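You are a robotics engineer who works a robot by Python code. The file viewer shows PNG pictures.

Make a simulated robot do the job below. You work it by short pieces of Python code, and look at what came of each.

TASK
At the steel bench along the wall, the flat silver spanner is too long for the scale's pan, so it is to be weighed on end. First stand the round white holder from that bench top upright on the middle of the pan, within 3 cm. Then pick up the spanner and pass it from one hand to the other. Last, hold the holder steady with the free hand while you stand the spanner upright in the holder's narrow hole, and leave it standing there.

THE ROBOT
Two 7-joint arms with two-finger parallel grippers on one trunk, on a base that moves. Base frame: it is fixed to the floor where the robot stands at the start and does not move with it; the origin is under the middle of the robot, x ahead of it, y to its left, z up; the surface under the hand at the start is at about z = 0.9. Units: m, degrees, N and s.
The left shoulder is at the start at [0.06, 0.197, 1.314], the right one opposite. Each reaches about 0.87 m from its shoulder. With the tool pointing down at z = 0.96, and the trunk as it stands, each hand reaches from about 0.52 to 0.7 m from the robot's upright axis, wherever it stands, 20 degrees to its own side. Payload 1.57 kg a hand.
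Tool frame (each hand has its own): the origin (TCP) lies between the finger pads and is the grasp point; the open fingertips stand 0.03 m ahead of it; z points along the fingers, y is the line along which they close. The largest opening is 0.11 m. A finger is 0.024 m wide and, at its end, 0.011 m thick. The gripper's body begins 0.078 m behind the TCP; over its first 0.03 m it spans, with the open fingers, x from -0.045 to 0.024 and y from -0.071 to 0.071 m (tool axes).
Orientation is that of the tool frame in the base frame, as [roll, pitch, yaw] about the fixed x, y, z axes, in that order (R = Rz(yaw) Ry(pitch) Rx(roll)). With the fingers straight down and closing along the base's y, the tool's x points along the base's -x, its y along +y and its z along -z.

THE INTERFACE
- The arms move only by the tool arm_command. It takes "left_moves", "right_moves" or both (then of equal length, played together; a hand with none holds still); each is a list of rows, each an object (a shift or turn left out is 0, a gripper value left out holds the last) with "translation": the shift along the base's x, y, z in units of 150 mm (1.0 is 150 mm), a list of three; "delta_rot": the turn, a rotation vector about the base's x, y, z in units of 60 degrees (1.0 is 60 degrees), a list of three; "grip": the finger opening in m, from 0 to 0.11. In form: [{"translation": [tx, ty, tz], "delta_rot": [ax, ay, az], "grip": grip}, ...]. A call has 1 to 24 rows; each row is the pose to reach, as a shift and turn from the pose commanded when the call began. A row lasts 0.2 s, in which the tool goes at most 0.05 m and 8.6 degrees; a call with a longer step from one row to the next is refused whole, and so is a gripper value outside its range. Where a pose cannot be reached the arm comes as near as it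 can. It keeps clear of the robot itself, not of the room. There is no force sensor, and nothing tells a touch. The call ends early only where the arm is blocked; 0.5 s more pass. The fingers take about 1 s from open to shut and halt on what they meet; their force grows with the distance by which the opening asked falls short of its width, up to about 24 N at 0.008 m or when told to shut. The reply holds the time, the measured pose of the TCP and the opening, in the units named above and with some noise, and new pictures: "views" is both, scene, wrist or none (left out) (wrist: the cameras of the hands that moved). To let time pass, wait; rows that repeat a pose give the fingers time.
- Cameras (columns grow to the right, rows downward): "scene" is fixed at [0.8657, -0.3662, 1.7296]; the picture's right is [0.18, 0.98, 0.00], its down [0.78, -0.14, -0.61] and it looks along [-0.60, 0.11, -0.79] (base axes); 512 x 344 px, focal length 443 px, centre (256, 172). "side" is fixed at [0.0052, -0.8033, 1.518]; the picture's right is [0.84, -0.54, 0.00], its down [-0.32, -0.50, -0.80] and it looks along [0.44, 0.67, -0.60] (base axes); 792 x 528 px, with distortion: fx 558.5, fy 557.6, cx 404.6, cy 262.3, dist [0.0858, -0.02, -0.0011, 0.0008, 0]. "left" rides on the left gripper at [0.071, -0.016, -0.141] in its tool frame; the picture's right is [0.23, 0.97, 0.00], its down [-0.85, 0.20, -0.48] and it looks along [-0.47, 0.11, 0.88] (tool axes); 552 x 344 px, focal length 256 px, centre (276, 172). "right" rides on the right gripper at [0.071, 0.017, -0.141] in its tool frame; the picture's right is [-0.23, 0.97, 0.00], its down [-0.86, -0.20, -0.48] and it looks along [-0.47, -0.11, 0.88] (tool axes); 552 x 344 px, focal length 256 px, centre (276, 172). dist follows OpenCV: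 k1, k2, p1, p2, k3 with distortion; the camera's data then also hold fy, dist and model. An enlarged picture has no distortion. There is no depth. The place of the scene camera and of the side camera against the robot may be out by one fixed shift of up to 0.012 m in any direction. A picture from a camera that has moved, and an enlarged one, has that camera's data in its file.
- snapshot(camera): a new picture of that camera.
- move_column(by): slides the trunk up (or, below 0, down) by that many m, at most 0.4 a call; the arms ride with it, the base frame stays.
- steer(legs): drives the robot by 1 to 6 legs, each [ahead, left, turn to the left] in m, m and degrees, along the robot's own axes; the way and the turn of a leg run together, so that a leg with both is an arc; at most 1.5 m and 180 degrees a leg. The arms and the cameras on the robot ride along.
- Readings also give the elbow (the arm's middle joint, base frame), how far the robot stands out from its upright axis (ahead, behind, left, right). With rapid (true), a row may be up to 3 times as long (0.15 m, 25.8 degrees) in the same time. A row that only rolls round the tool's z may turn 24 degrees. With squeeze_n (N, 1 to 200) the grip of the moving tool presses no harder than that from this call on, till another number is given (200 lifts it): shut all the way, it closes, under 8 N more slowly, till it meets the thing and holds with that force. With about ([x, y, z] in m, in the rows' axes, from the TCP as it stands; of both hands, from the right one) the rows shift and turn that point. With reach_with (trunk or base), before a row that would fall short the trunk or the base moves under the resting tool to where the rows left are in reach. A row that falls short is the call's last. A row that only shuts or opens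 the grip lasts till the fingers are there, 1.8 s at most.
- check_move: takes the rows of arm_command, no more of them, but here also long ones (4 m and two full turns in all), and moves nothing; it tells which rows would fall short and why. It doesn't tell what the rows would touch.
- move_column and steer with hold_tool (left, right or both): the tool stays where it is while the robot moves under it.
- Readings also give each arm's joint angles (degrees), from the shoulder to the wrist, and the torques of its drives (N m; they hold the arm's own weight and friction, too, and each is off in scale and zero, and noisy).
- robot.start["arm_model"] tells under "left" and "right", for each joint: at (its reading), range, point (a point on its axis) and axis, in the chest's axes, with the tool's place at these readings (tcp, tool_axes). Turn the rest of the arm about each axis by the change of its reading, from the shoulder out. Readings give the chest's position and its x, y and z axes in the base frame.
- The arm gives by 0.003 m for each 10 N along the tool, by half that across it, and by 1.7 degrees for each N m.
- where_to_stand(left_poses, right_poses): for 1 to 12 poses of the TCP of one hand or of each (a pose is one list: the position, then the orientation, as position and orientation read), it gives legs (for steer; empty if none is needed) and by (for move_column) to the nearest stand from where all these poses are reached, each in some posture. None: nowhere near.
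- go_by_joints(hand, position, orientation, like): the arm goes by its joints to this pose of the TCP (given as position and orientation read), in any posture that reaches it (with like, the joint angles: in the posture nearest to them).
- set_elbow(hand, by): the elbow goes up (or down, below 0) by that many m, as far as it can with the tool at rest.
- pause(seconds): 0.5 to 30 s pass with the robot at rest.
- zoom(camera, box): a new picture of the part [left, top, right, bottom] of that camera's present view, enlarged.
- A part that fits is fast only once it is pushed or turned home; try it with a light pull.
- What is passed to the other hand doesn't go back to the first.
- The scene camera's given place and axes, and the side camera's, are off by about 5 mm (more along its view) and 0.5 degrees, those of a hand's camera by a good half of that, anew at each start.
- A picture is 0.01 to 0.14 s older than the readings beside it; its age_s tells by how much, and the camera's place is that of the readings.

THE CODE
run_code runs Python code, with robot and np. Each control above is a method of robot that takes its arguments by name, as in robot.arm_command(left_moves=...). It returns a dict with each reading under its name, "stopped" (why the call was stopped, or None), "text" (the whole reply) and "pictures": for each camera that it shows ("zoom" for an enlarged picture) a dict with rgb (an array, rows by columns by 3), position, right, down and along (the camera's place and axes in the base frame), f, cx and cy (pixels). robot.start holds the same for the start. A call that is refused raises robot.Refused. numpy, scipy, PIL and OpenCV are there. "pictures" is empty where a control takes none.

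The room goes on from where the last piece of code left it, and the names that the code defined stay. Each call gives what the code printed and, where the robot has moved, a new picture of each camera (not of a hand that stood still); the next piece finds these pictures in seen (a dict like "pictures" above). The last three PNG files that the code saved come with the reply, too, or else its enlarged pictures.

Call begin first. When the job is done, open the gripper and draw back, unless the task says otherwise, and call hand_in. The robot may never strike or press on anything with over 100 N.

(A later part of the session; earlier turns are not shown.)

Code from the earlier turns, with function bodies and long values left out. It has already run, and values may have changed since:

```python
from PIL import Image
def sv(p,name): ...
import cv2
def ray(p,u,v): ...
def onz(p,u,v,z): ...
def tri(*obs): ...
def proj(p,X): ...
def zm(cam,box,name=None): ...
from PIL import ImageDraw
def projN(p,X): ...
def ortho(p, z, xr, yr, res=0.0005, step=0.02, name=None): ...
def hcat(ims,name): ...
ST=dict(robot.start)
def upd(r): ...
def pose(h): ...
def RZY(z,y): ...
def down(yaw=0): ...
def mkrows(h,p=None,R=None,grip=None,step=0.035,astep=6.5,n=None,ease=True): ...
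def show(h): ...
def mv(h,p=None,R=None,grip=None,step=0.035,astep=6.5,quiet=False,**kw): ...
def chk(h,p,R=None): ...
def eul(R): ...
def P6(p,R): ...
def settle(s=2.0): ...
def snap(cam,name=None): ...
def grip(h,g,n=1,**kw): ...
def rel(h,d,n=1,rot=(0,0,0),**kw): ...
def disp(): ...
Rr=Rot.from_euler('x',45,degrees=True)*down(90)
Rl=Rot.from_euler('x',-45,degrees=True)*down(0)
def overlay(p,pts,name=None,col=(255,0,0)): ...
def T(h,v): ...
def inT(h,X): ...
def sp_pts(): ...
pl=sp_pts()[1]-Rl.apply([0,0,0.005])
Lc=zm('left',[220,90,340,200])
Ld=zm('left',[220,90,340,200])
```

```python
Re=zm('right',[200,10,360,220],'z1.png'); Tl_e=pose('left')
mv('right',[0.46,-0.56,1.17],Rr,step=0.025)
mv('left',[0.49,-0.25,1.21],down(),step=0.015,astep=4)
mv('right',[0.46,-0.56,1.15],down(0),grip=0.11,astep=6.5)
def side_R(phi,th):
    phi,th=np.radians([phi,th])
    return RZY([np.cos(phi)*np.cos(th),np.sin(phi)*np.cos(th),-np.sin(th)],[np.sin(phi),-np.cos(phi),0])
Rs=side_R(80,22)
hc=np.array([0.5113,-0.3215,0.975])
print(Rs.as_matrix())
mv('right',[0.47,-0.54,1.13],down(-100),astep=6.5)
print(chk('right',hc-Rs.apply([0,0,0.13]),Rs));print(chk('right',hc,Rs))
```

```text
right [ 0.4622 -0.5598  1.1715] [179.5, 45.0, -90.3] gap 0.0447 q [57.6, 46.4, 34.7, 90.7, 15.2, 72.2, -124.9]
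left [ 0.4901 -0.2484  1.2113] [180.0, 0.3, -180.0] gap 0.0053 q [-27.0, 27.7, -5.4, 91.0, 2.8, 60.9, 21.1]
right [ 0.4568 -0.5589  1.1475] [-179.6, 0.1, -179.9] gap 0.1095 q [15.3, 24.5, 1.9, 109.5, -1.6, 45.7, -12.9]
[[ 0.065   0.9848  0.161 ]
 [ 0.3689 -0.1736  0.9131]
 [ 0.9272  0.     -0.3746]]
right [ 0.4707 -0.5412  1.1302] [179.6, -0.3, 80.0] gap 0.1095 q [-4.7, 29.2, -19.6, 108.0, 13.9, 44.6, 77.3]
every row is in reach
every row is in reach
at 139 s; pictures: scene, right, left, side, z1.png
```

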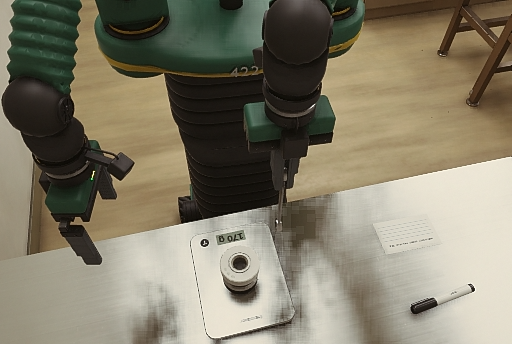

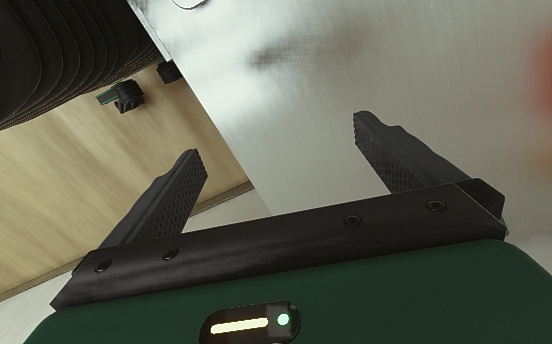

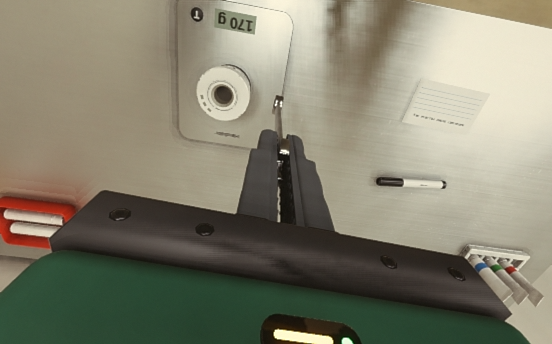

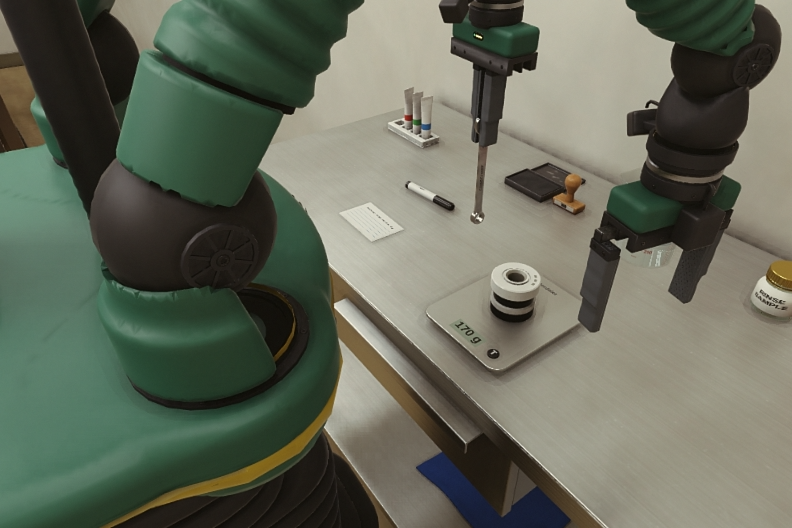

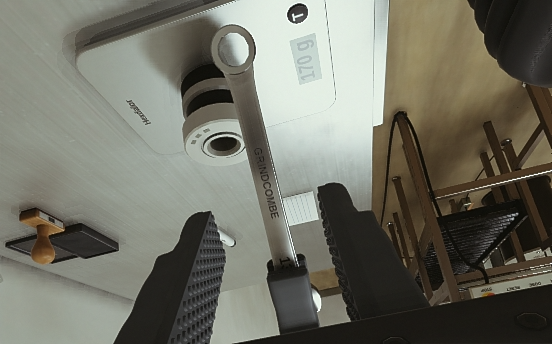

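```python
mv('right',hc-Rs.apply([0,0,0.13]),Rs,step=0.02,astep=5);settle(3);show('right');show('left');print(ST['right_elbow'])
Rf=zm('right',[170,0,390,200],'z1.png')
Lf=zm('left',[180,50,320,170],'z2.png');Tl_f=pose('left')
```

```text
right [ 0.4894 -0.4408  1.0235] [-179.3, -67.6, 79.7] gap 0.1095 q [37.1, 69.3, 12.9, 91.5, 55.2, 66.6, 25.0]
right [ 0.4891 -0.4406  1.0236] [-179.3, -67.6, 79.6] gap 0.1095 q [37.1, 69.2, 12.9, 91.6, 55.2, 66.5, 25.0]
left [ 0.4895 -0.2499  1.2118] [-179.9, 0.3, -180.0] gap 0.0053 q [-27.0, 27.8, -5.4, 90.9, 2.8, 61.0, 21.1]
[0.3, -0.6338, 1.3939]
at 145 s; pictures: scene, right, side, z1.png, z2.png
```

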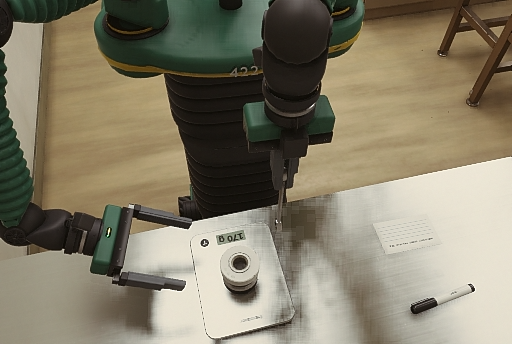

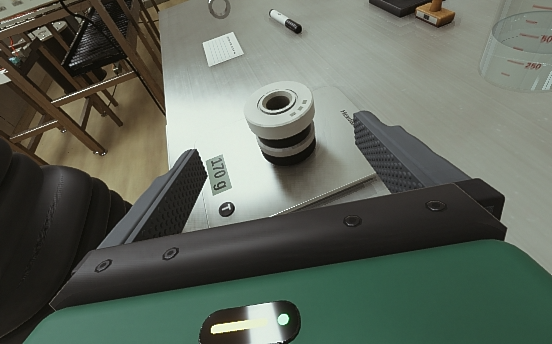

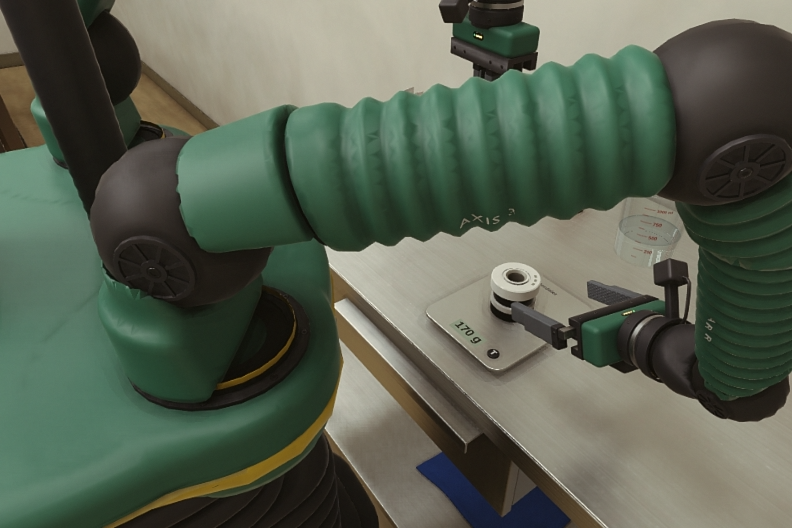

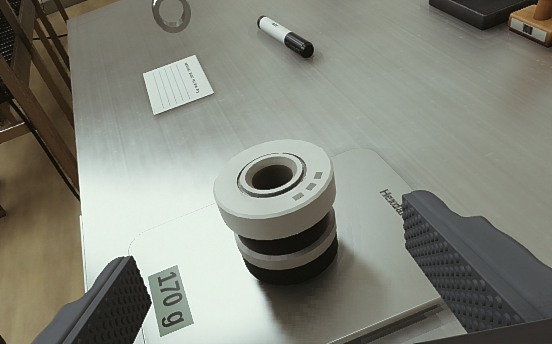

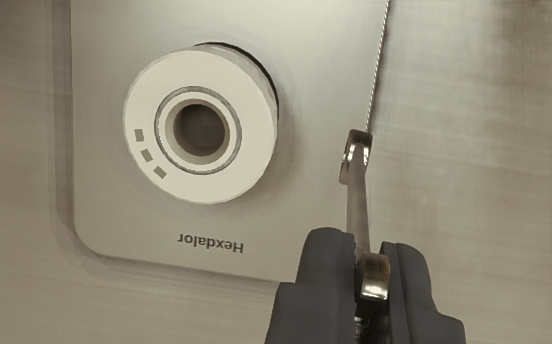

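```python
print('hole',tri((Rf,271.5,173),(Lf,197.5,130)),onz(Rf,271.5,173,0.987),onz(Lf,197.5,130,0.987))
X,e=tri((Rf,171,12),(Lf,355,157));print('ring',X,e,inT('left',X))
mv('right',hc-Rs.apply([0,0,0.05]),Rs,step=0.015)
mv('right',hc,Rs,step=0.01);settle(2.5);show('right')
Rg=zm('right',[170,70,390,240],'z1.png')
Lg=zm('left',[160,40,320,170],'z2.png')
Sg=zm('scene',[170,205,300,330],'z3.png')
```

```text
hole (array([ 0.5125, -0.3208,  0.9841]), [0.0021, 0.0021]) [ 0.5142 -0.324   0.987 ] [ 0.5096 -0.3204  0.987 ]
ring [ 0.4885 -0.2471  1.0598] [0.0011, 0.0011] [0.0018 0.003  0.152 ]
right [ 0.5047 -0.3682  0.9928] [179.2, -68.2, 80.8] gap 0.1095 q [30.9, 74.6, 16.6, 91.1, 61.4, 59.0, 21.6]
right [ 0.512  -0.3205  0.9748] [179.8, -68.0, 80.0] gap 0.1095 q [27.2, 78.0, 19.7, 90.3, 64.7, 53.8, 20.3]
right [ 0.5119 -0.3206  0.9747] [179.9, -68.0, 79.9] gap 0.1095 q [27.2, 78.0, 19.7, 90.3, 64.8, 53.7, 20.3]
at 151 s; pictures: scene, right, side, z1.png, z2.png, z3.png
```

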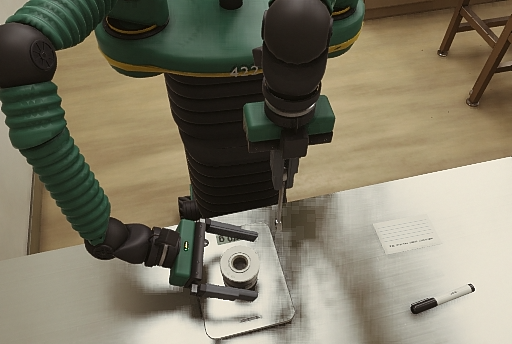

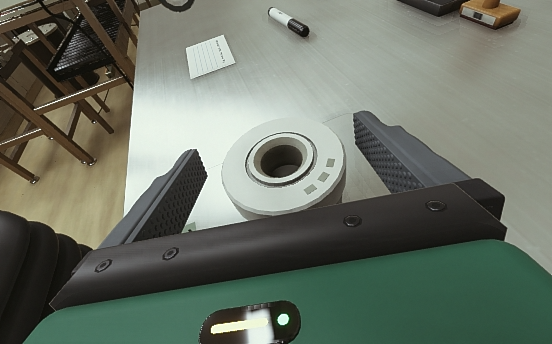

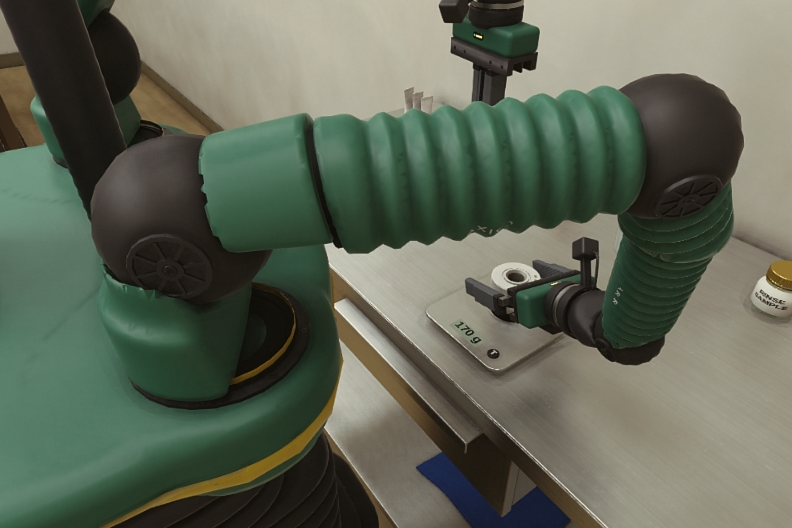

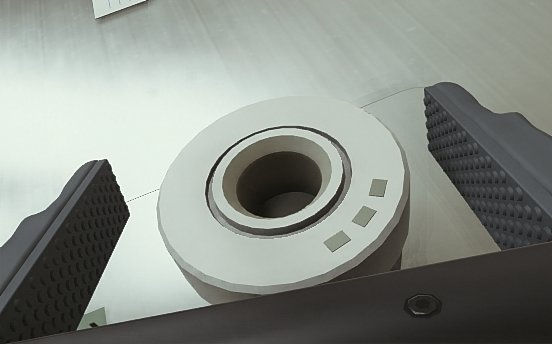

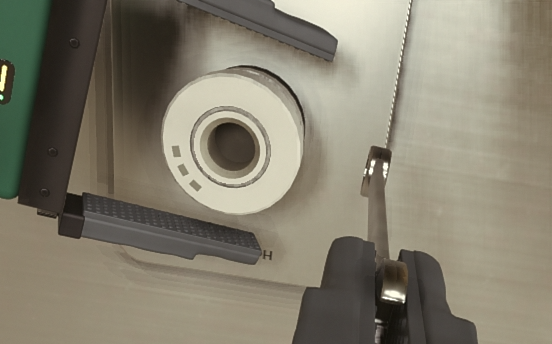

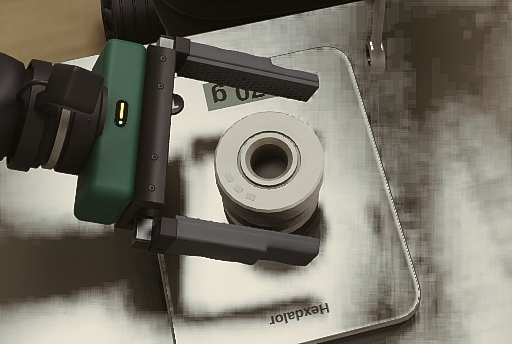

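```python
grip('right',0.084);settle(0.5)
Lg=zm('left',[160,40,320,170]);Rg=zm('right',[170,70,390,240]);Sg=zm('scene',[190,215,290,320])
hcat([ortho(p,0.987,(0.45,0.57),(-0.38,-0.26),0.0003,0.01) for p in (Lg,Rg,Sg)],'o3.png')
```

```text
right [ 0.5099 -0.3209  0.9761] [-179.7, -68.1, 79.7] gap 0.0835 q [27.3, 77.9, 19.7, 90.5, 64.8, 53.7, 20.2]
at 152 s; pictures: scene, right, side, o3.png
```

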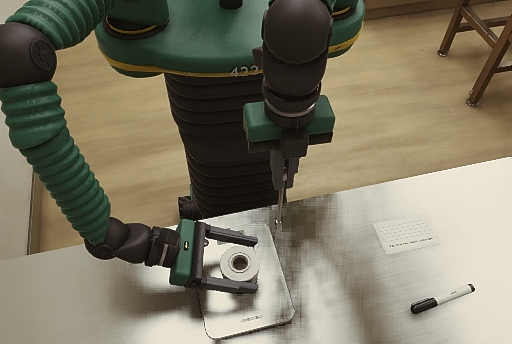

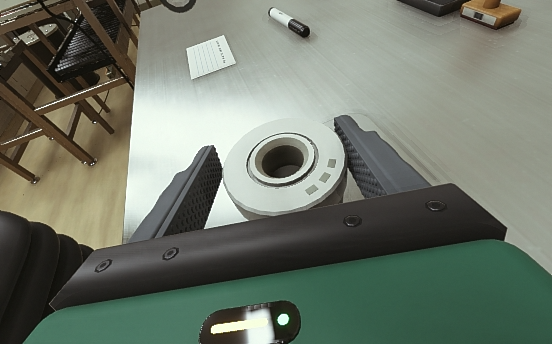

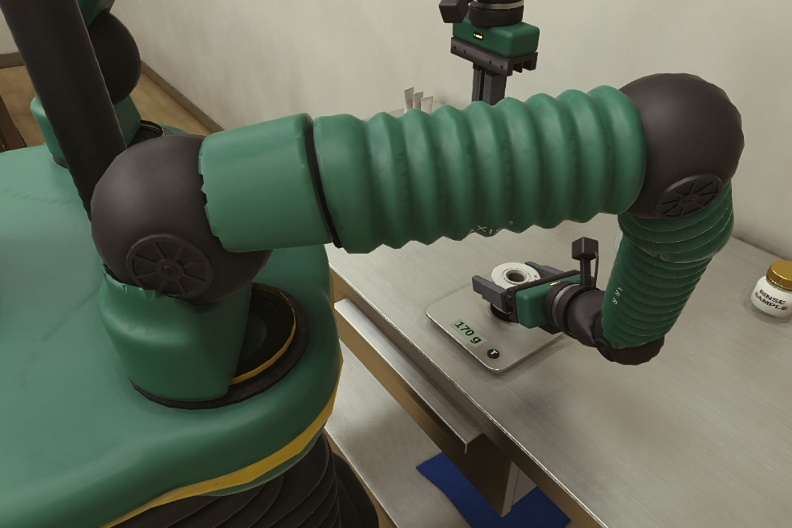

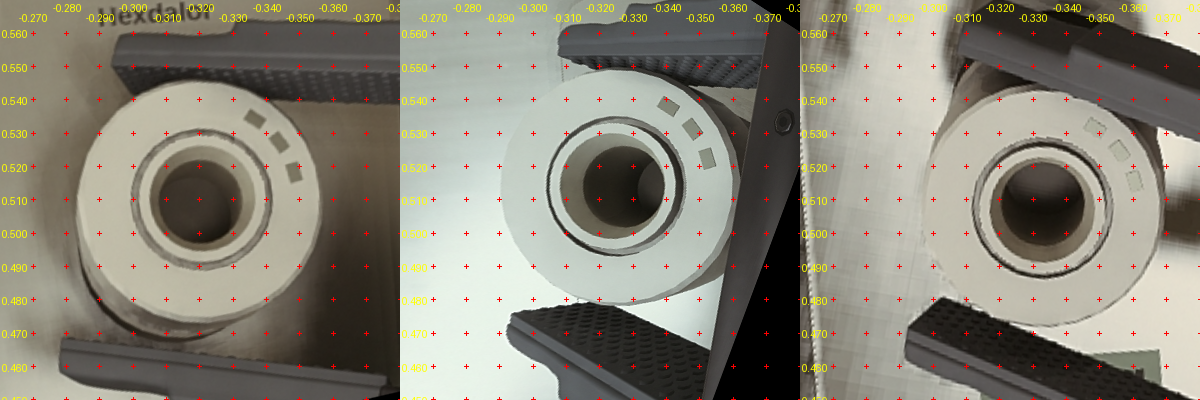

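```python
rel('right',[0.002,0,0],1);settle(0.5)
grip('right',0.0,n=4,squeeze_n=16);settle(1);show('right')
Lg=zm('left',[160,40,320,170]);Rg=zm('right',[170,70,390,240]);Sg=zm('scene',[190,215,290,320])
hcat([ortho(p,0.987,(0.45,0.57),(-0.38,-0.26),0.0003,0.01) for p in (Lg,Rg,Sg)],'o3.png')
a=zm('side',[430,240,590,370],'z1.png')
```

```text
right [ 0.5129 -0.3202  0.9771] [-179.3, -68.3, 79.4] gap 0.0733 q [27.0, 78.1, 19.7, 89.8, 64.6, 54.1, 20.9]
right [ 0.5127 -0.3206  0.9772] [-179.3, -68.3, 79.4] gap 0.0733 q [27.1, 78.1, 19.6, 89.8, 64.6, 54.1, 20.9]
at 156 s; pictures: scene, right, side, o3.png, z1.png
```

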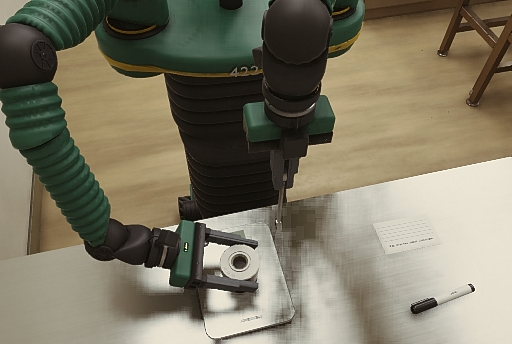

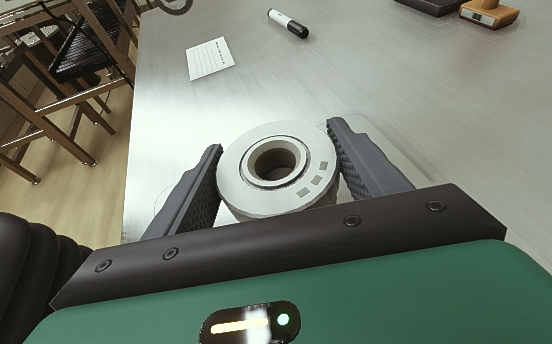

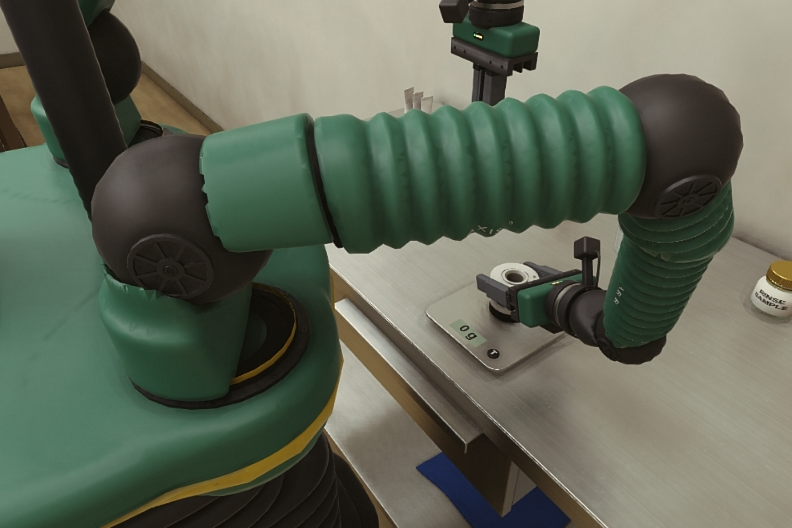

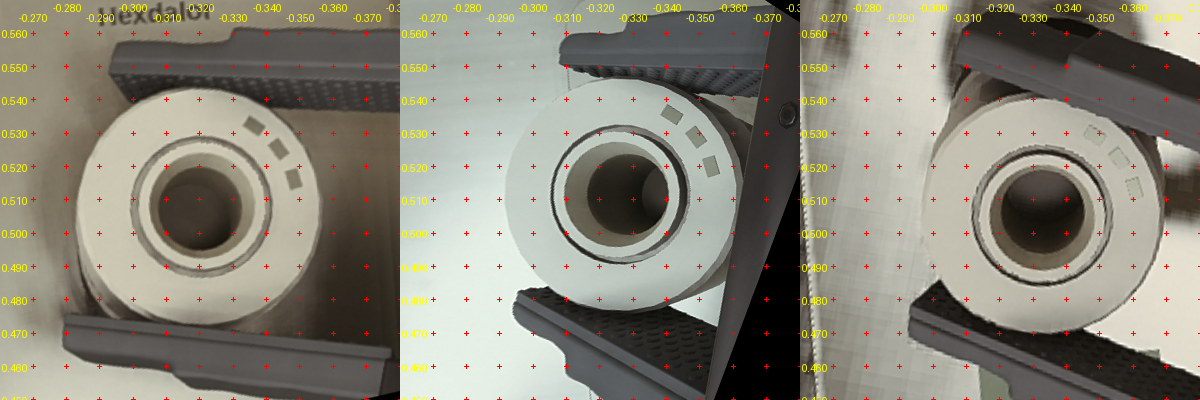

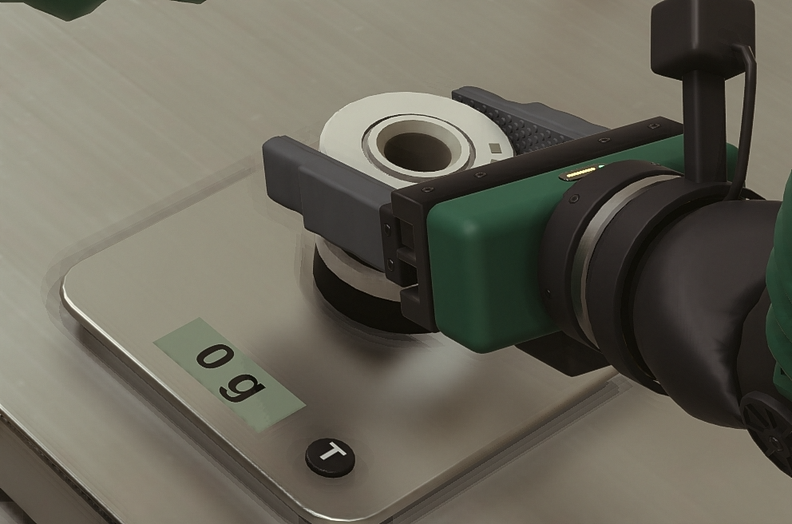

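```python
ims=[]
for dz in (0.001,0.001):
    rel('right',[0,0,-dz],1);settle(1.0);show('right');ims.append(disp())
hcat(ims,'z1.png')
```

```text
right [ 0.5124 -0.3204  0.977 ] [-179.5, -68.2, 79.6] gap 0.0733 q [27.0, 78.2, 19.7, 89.7, 64.6, 54.1, 20.9]
right [ 0.5124 -0.3203  0.977 ] [-179.5, -68.3, 79.6] gap 0.0733 q [27.0, 78.2, 19.7, 89.7, 64.6, 54.1, 20.9]
at 159 s; pictures: scene, side, z1.png
```

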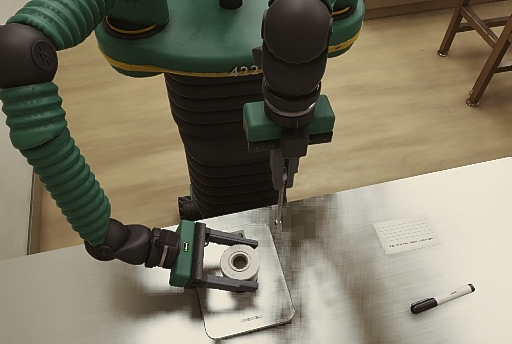

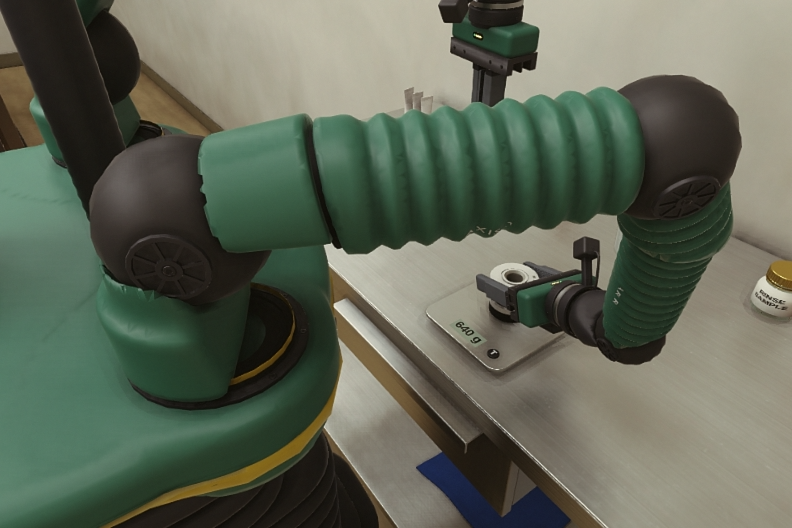

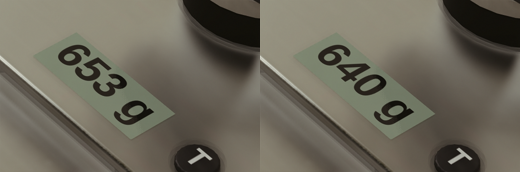

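```python
print(chk('left',[0.5105,-0.320,1.085],down()))
mv('left',[0.5105,-0.320,1.20],down(),step=0.008)
mv('left',[0.5105,-0.320,1.175],down(),step=0.006);settle(3);show('left');show('right')
def look(tag=''):
    global Lh,Rh,Sh
    Lh=zm('left',[225,60,335,150]);Rh=zm('right',[170,0,390,220]);Sh=zm('side',[460,215,580,345])
    sv(Lh,'z1.png');sv(Rh,'z2.png');sv(Sh,'z3.png')
look()
```

```text
every row is in reach
STOPPED stopped in row 8 (left hand): the arm was blocked (arm near the robot's body); the commanded pose is now the measured one
left [ 0.5036 -0.2954  1.2035] [-179.9, 0.3, -179.9] gap 0.0053 q [-30.3, 34.2, -4.4, 82.0, 2.7, 63.5, 25.7]
STOPPED stopped in row 4 (left hand): the arm was blocked (arm near the robot's body); the commanded pose is now the measured one
left [ 0.5067 -0.301   1.1986] [-179.9, 0.3, -180.0] gap 0.0053 q [-30.6, 35.4, -4.3, 81.1, 2.7, 63.1, 26.1]
left [ 0.5067 -0.3011  1.1984] [-179.9, 0.3, -180.0] gap 0.0053 q [-30.6, 35.4, -4.3, 81.0, 2.7, 63.2, 26.1]
right [ 0.5125 -0.3203  0.977 ] [-179.5, -68.2, 79.6] gap 0.0733 q [27.0, 78.2, 19.7, 89.8, 64.6, 54.0, 20.9]
at 165 s; pictures: scene, left, side, z1.png, z2.png, z3.png
```

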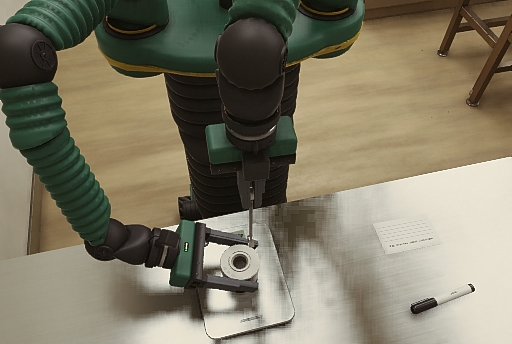

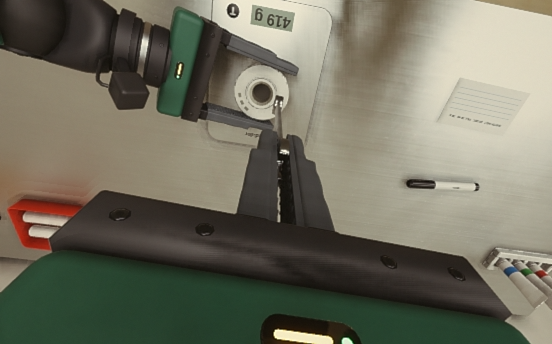

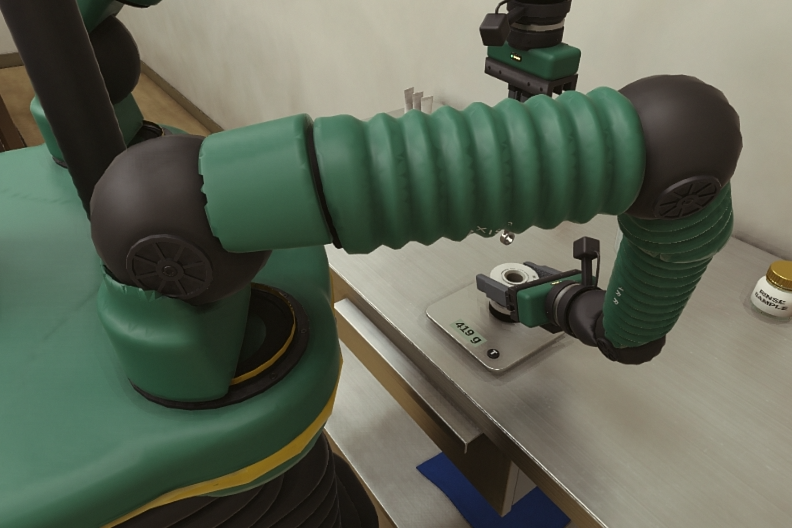

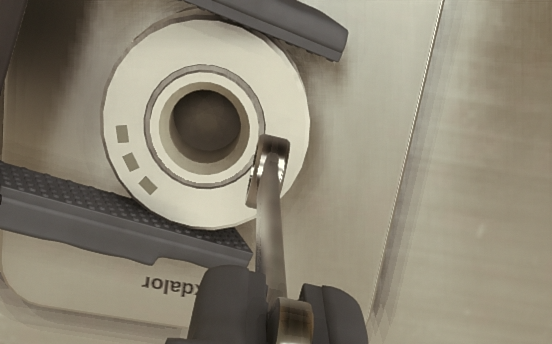

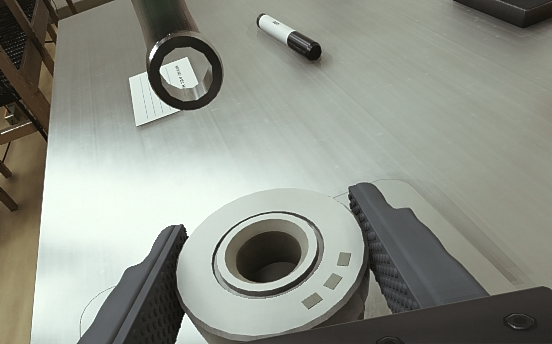

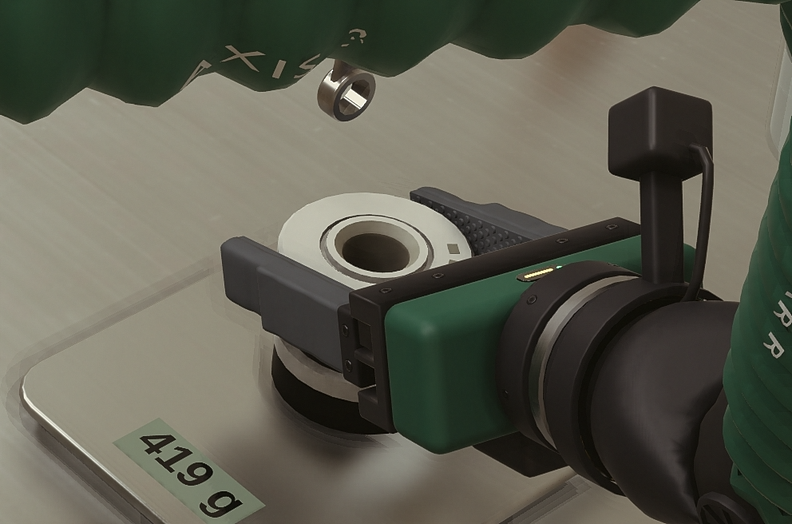

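```python
r=upd(robot.pause(seconds=0.5));print(r['text'])
def chkn(h,p,R=None,step=0.01):
    return robot.check_move(**{h+'_moves':mkrows(h,p,R,step=step)[:24]})['text']
print(chkn('left',[0.5105,-0.320,1.175],down()))
print(chkn('left',[0.5105,-0.320,1.175],down(25)))
print(chkn('left',[0.5105,-0.320,1.085],down()))
a=zm('scene',[130,0,380,168],'z1.png')
a=zm('side',[0,0,330,220],'z2.png')
```

```text
time: 165.7
left_position: [0.5067, -0.3011, 1.1984]
left_orientation: [-179.9, 0.3, -180.0]
left_finger_gap: 0.0053
left_joint angles: [-30.6, 35.4, -4.3, 81.0, 2.7, 63.2, 26.1]
left_joint torques: [-0.79, -14.78, -1.11, -5.61, -0.12, -0.34, -0.09]
left_elbow: [0.2403, -0.1644, 1.55]
right_position: [0.5125, -0.3203, 0.977]
right_orientation: [-179.5, -68.2, 79.6]
right_finger_gap: 0.0733
right_joint angles: [27.0, 78.2, 19.7, 89.8, 64.6, 54.0, 20.9]
right_joint torques: [-0.34, -15.44, 2.76, -1.28, 0.21, 0.51, 0.06]
right_elbow: [0.3405, -0.5876, 1.3454]
trunk travel left (down, up): [-0.811, 0.179]
robot x, y, heading: [-0.0011, -0.2614, -0.2]
stands out: [0.569, 0.307, 0.288, 0.399]
chest position: [-0.0006, -0.263, 1.3134]
chest axes: [[1.0, -0.0032, -0.0024], [0.0032, 1.0, 0.0013], [0.0024, -0.0013, 1.0]]
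every row is in reach
every row is in reach
every row is in reach
at 166 s; pictures: scene, side, z1.png, z2.png
```

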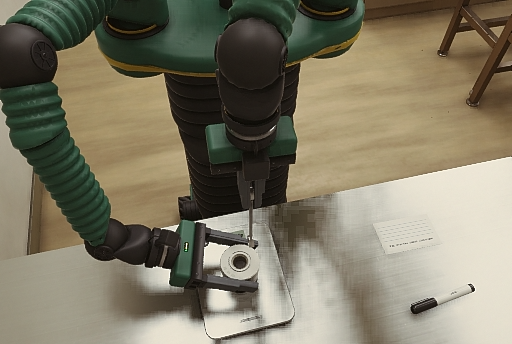

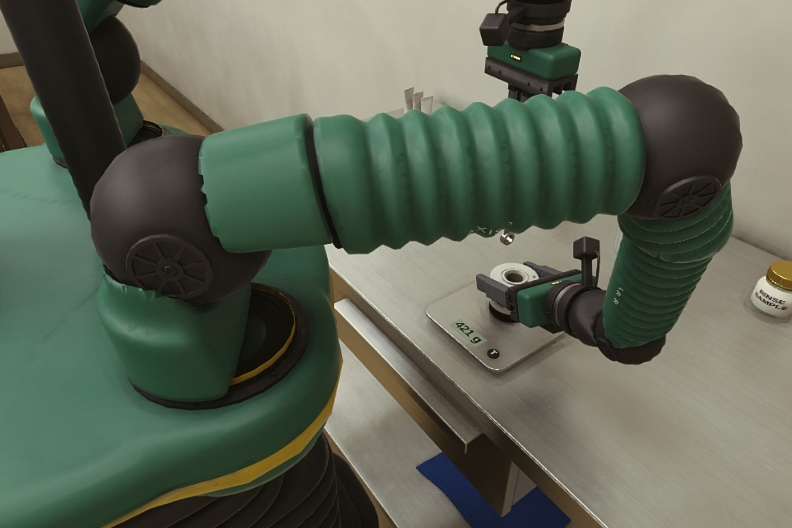

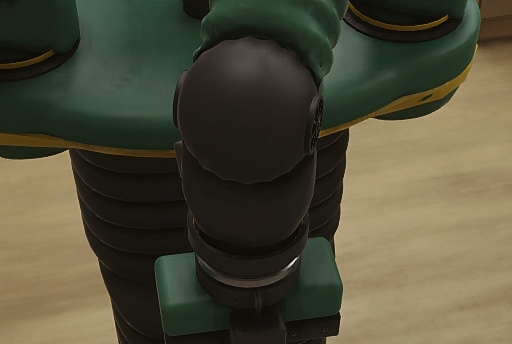

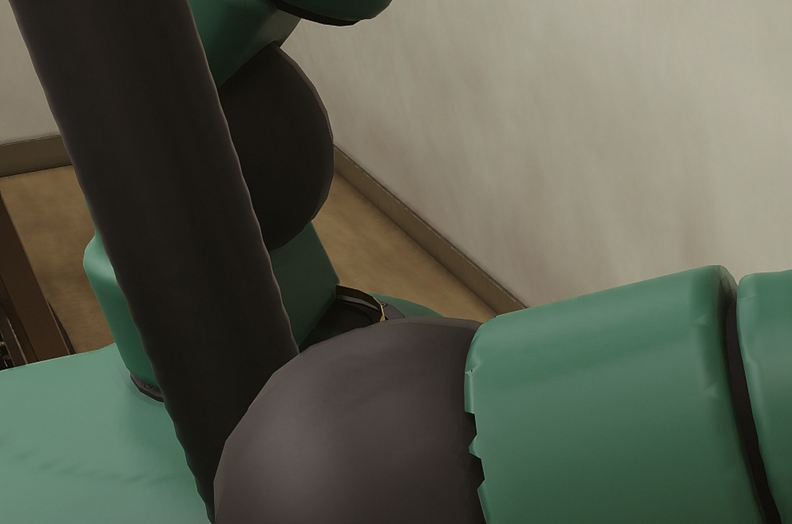

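```python
r=upd(robot.set_elbow(hand='left',by=-0.02));print(r['text'])
```

```text
time: 167.1
left_position: [0.5071, -0.3006, 1.1986]
left_orientation: [-179.9, 0.3, -179.9]
left_finger_gap: 0.0053
left_joint angles: [-3.4, 40.6, 38.2, 81.0, -26.1, 66.9, 45.2]
left_joint torques: [-0.94, -13.86, 2.33, -5.11, -0.04, -0.43, -0.12]
left_elbow: [0.2795, -0.1019, 1.5332]
right_position: [0.5125, -0.3203, 0.977]
right_orientation: [-179.4, -68.2, 79.5]
right_finger_gap: 0.0733
right_joint angles: [27.1, 78.0, 19.7, 89.9, 64.6, 54.1, 20.9]
right_joint torques: [0.03, -15.08, 3.18, -1.5, 0.44, 0.43, 0.0]
right_elbow: [0.3392, -0.5914, 1.3485]
trunk travel left (down, up): [-0.811, 0.179]
robot x, y, heading: [-0.0011, -0.2614, -0.2]
stands out: [0.569, 0.307, 0.288, 0.399]
chest position: [0.0016, -0.2618, 1.314]
chest axes: [[1.0, -0.0033, -0.0027], [0.0033, 1.0, 0.0008], [0.0027, -0.0008, 1.0]]
at 167 s; pictures: scene, side
```

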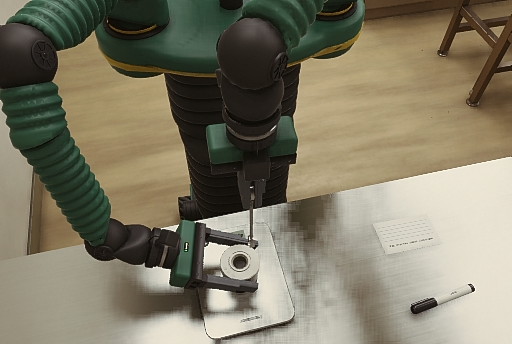

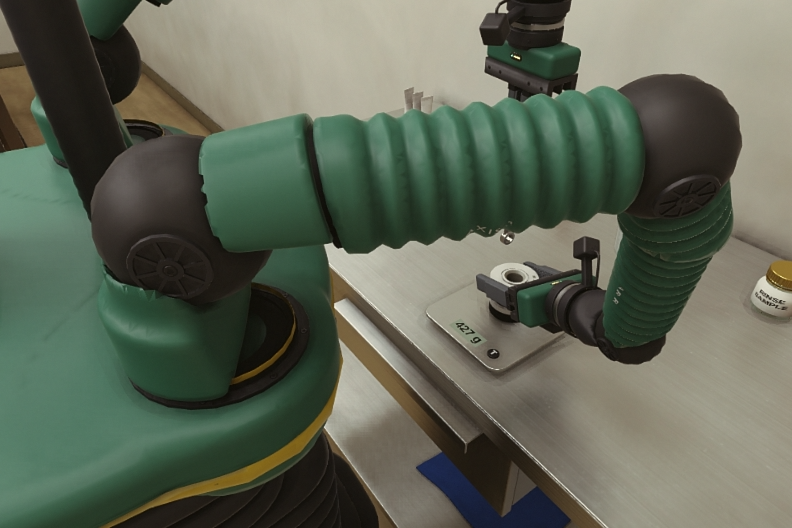

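```python
mv('left',[0.5095,-0.320,1.172],down(),step=0.007);settle(2.5);show('left');show('right');print(ST['left_elbow'])
look()
```

```text
left [ 0.5078 -0.3201  1.1704] [179.9, 0.2, -180.0] gap 0.0053 q [-7.0, 44.5, 36.3, 79.1, -27.5, 64.9, 47.2]
left [ 0.5078 -0.32    1.1704] [179.9, 0.2, -180.0] gap 0.0053 q [-7.0, 44.5, 36.3, 79.1, -27.5, 64.9, 47.2]
right [ 0.5125 -0.3203  0.977 ] [-179.5, -68.2, 79.6] gap 0.0733 q [27.0, 78.0, 19.7, 89.9, 64.6, 54.0, 20.9]
[0.2913, -0.1141, 1.5141]
at 171 s; pictures: scene, left, side, z1.png, z2.png, z3.png
```

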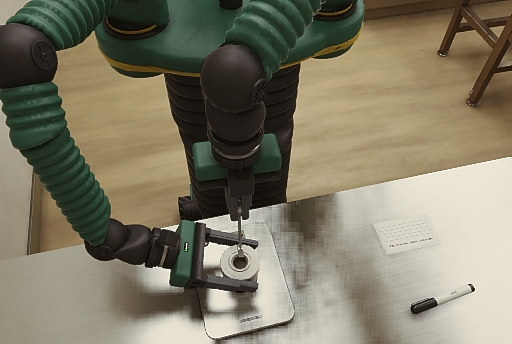

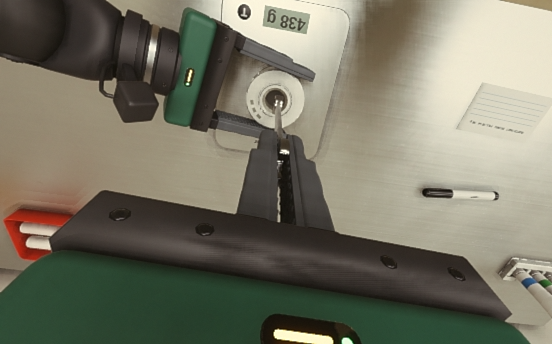

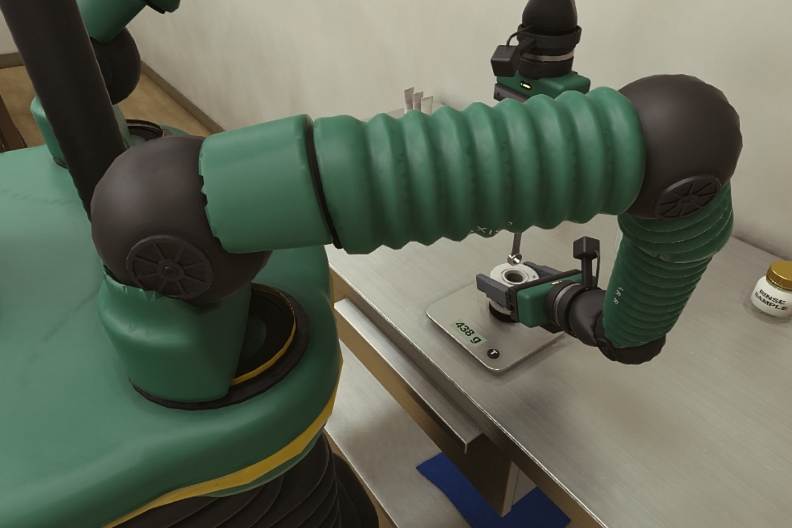

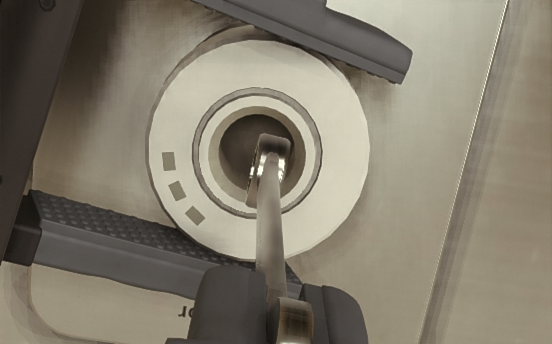

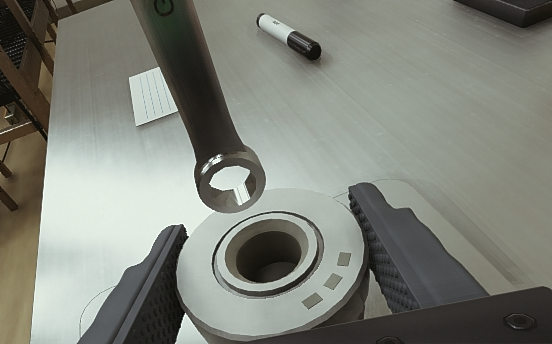

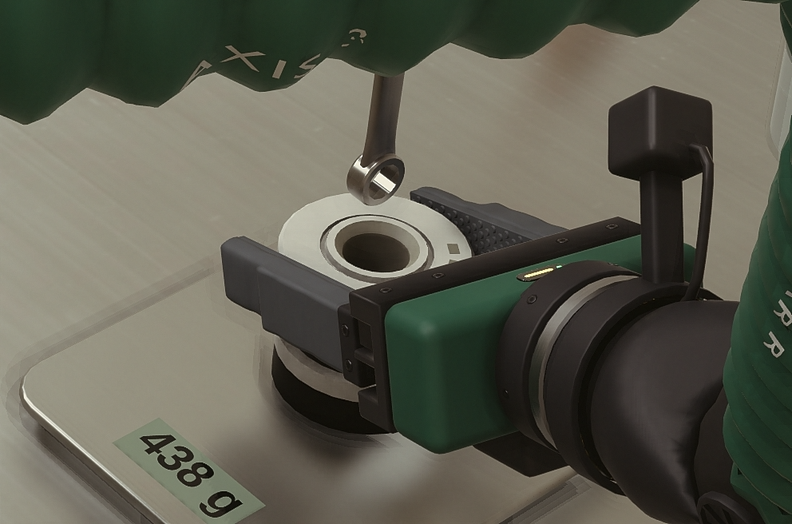

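```python
def reloff(obs,zt=0.9875):
    A=np.zeros((3,3));b=np.zeros(3);rs=[]
    for p,h,g in obs:
        H=onz(p,*h,zt);o,d=ray(p,*g);o=o-H;M=np.eye(3)-np.outer(d,d);A+=M;b+=M@o;rs.append((o,d))
    X=np.linalg.solve(A,b)
    return X,[round(float(np.linalg.norm(np.cross(X-o,d))),4) for o,d in rs]
ob=[(Lh,(257,152),(268.5,170.5)),(Rh,(266,250.5),(230.5,179.5)),(Sh,(374,248),(376,179.5))]
print(reloff(ob));print(reloff(ob[:2]));print(reloff(ob[1:]));print(reloff(ob[::2]))
for p,h,g in ob: print(onz(p,*h,0.9875))
# upright check: rectify the spanner's plane in the right view
def plane(p,o,a,b,ar,br,res=0.0003,step=0.01):
    A,B=np.meshgrid(np.arange(ar[0],ar[1],res),np.arange(br[1],br[0],-res))
    P=o+A[...,None]*np.array(a)+B[...,None]*np.array(b);u,v=projN(p,P)
    im=Image.fromarray(cv2.remap(p['rgb'],u.astype(np.float32),v.astype(np.float32),cv2.INTER_LINEAR));d=ImageDraw.Draw(im)
    for aa in np.arange(np.ceil(ar[0]/step)*step,ar[1],step):
        for bb in np.arange(np.ceil(br[0]/step)*step,br[1],step):
            c=(aa-ar[0])/res;r=(br[1]-bb)/res;col=(0,255,0) if abs(aa)<1e-6 else (255,0,0);d.line([(c-2,r),(c+2,r)],fill=col);d.line([(c,r-2),(c,r+2)],fill=col)
    return im
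Sc=zm('scene',[205,185,275,290])
Hc=onz(Rh,266,250.5,0.9875)
hcat([plane(Rh,Hc,[1,0,0],[0,0,1],(-0.04,0.04),(-0.02,0.1)),Image.fromarray(Sc['rgb'])],'z1.png')
```

```text
(array([-0.0028,  0.0024,  0.0324]), [0.0005, 0.0004, 0.0007])
(array([-0.003 ,  0.0029,  0.0323]), [0.0002, 0.0002])
(array([-0.0032,  0.0011,  0.0333]), [0.0002, 0.0002])
(array([-0.0023,  0.0026,  0.0317]), [0.0005, 0.0005])
[ 0.508  -0.3205  0.9875]
[ 0.5116 -0.3261  0.9875]
[ 0.5124 -0.3279  0.9875]
at 171 s; pictures: z1.png
```

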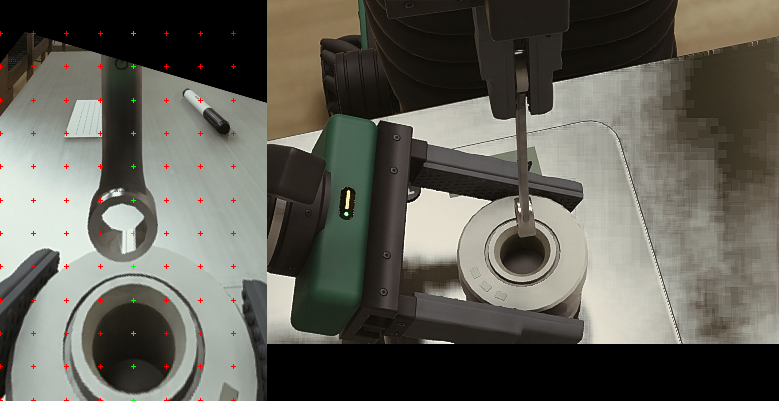

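```python
rel('left',[0.003,-0.0025,-0.017],5);settle(2);show('left');show('right')
def look():
    global Lh,Rh,Sh
    Lh=zm('left',[235,70,325,140]);Rh=zm('right',[205,80,345,200]);Sh=zm('side',[470,235,560,305])
    sv(Lh,'z1.png');sv(Rh,'z2.png');sv(Sh,'z3.png')
look()
```

```text
left [ 0.5101 -0.3226  1.1525] [179.9, 0.3, -179.9] gap 0.0053 q [-7.9, 46.4, 35.4, 78.7, -28.2, 63.4, 47.6]
right [ 0.5126 -0.3203  0.977 ] [-179.5, -68.2, 79.6] gap 0.0733 q [27.0, 78.0, 19.7, 89.9, 64.6, 54.0, 20.9]
at 174 s; pictures: scene, left, side, z1.png, z2.png, z3.png
```

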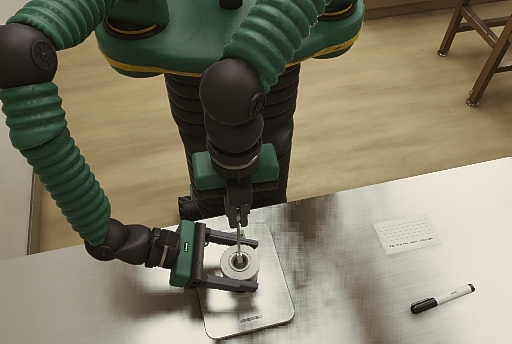

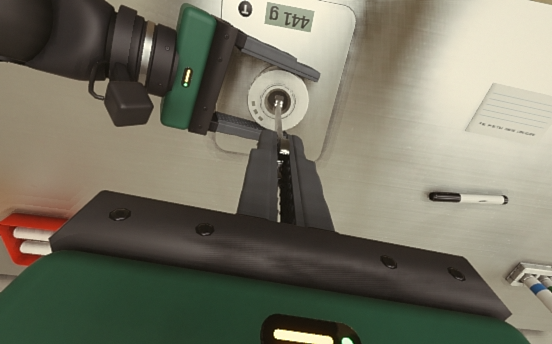

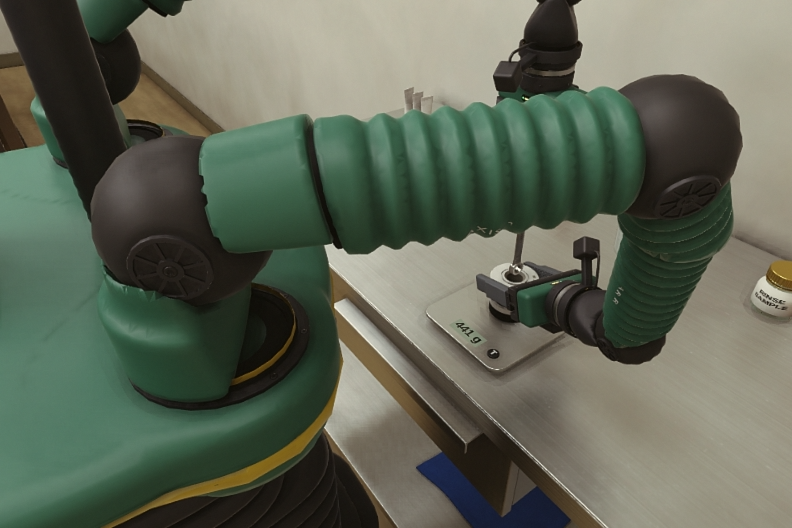

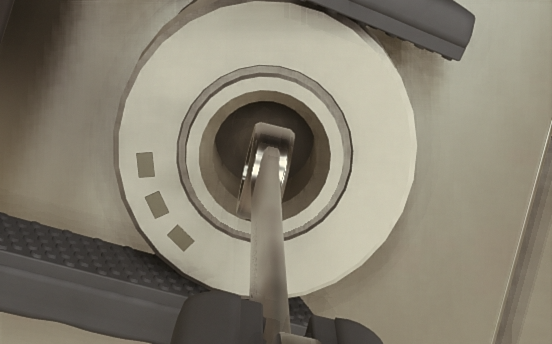

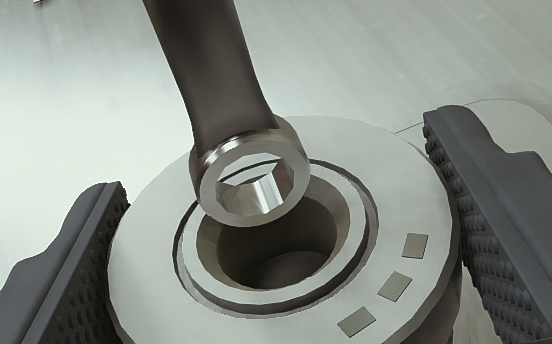

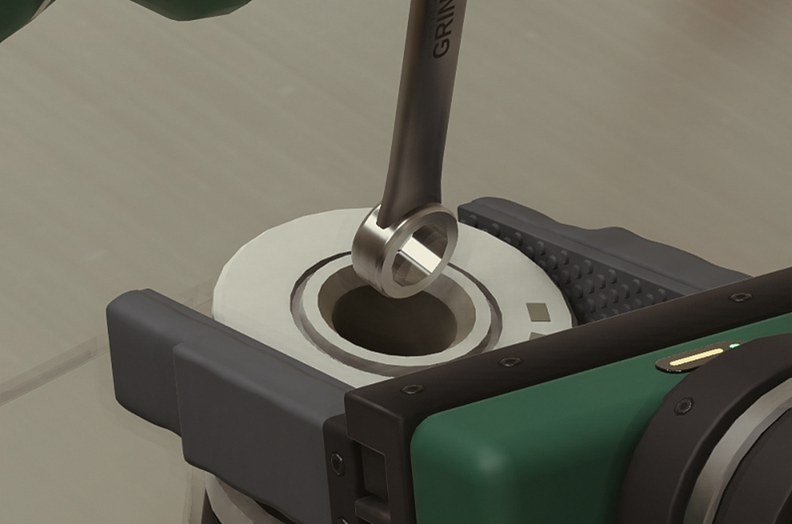

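```python
ob=[(Lh,(265,155),(266,171.5)),(Rh,(273,231),(249.5,170.5)),(Sh,(396.5,306.5),(405,249.5))]
off,e=reloff(ob);print(off,e);print(reloff(ob[:2]))
if np.linalg.norm(off[:2])<0.002:
    rel('left',[-off[0],-off[1],-0.002],1)
    ims=[]
    for i in range(3):
        z0=pose('left')[0][2]
        rel('left',[0,0,-0.007],3);settle(0.6);show('left');ims.append(disp())
        if z0-pose('left')[0][2]<0.0045: print('lagging');break
    look();hcat(ims,'z1.png')
```

```text
[-0.0004  0.0001  0.0159] [0.0003, 0.0008, 0.0009]
(array([-0.0004,  0.    ,  0.0171]), [0.0001, 0.0001])
left [ 0.5104 -0.3241  1.1441] [179.9, 0.3, -179.9] gap 0.0053 q [-8.1, 47.2, 35.0, 79.0, -28.5, 62.4, 47.7]
left [ 0.5112 -0.3229  1.1376] [179.9, 0.3, -179.9] gap 0.0053 q [-8.3, 47.7, 34.6, 79.3, -28.8, 61.6, 47.9]
left [ 0.5114 -0.3224  1.1304] [179.9, 0.3, -179.9] gap 0.0053 q [-8.5, 48.3, 34.2, 79.6, -29.1, 60.6, 48.1]
at 179 s; pictures: scene, left, side, z2.png, z3.png, z1.png
```

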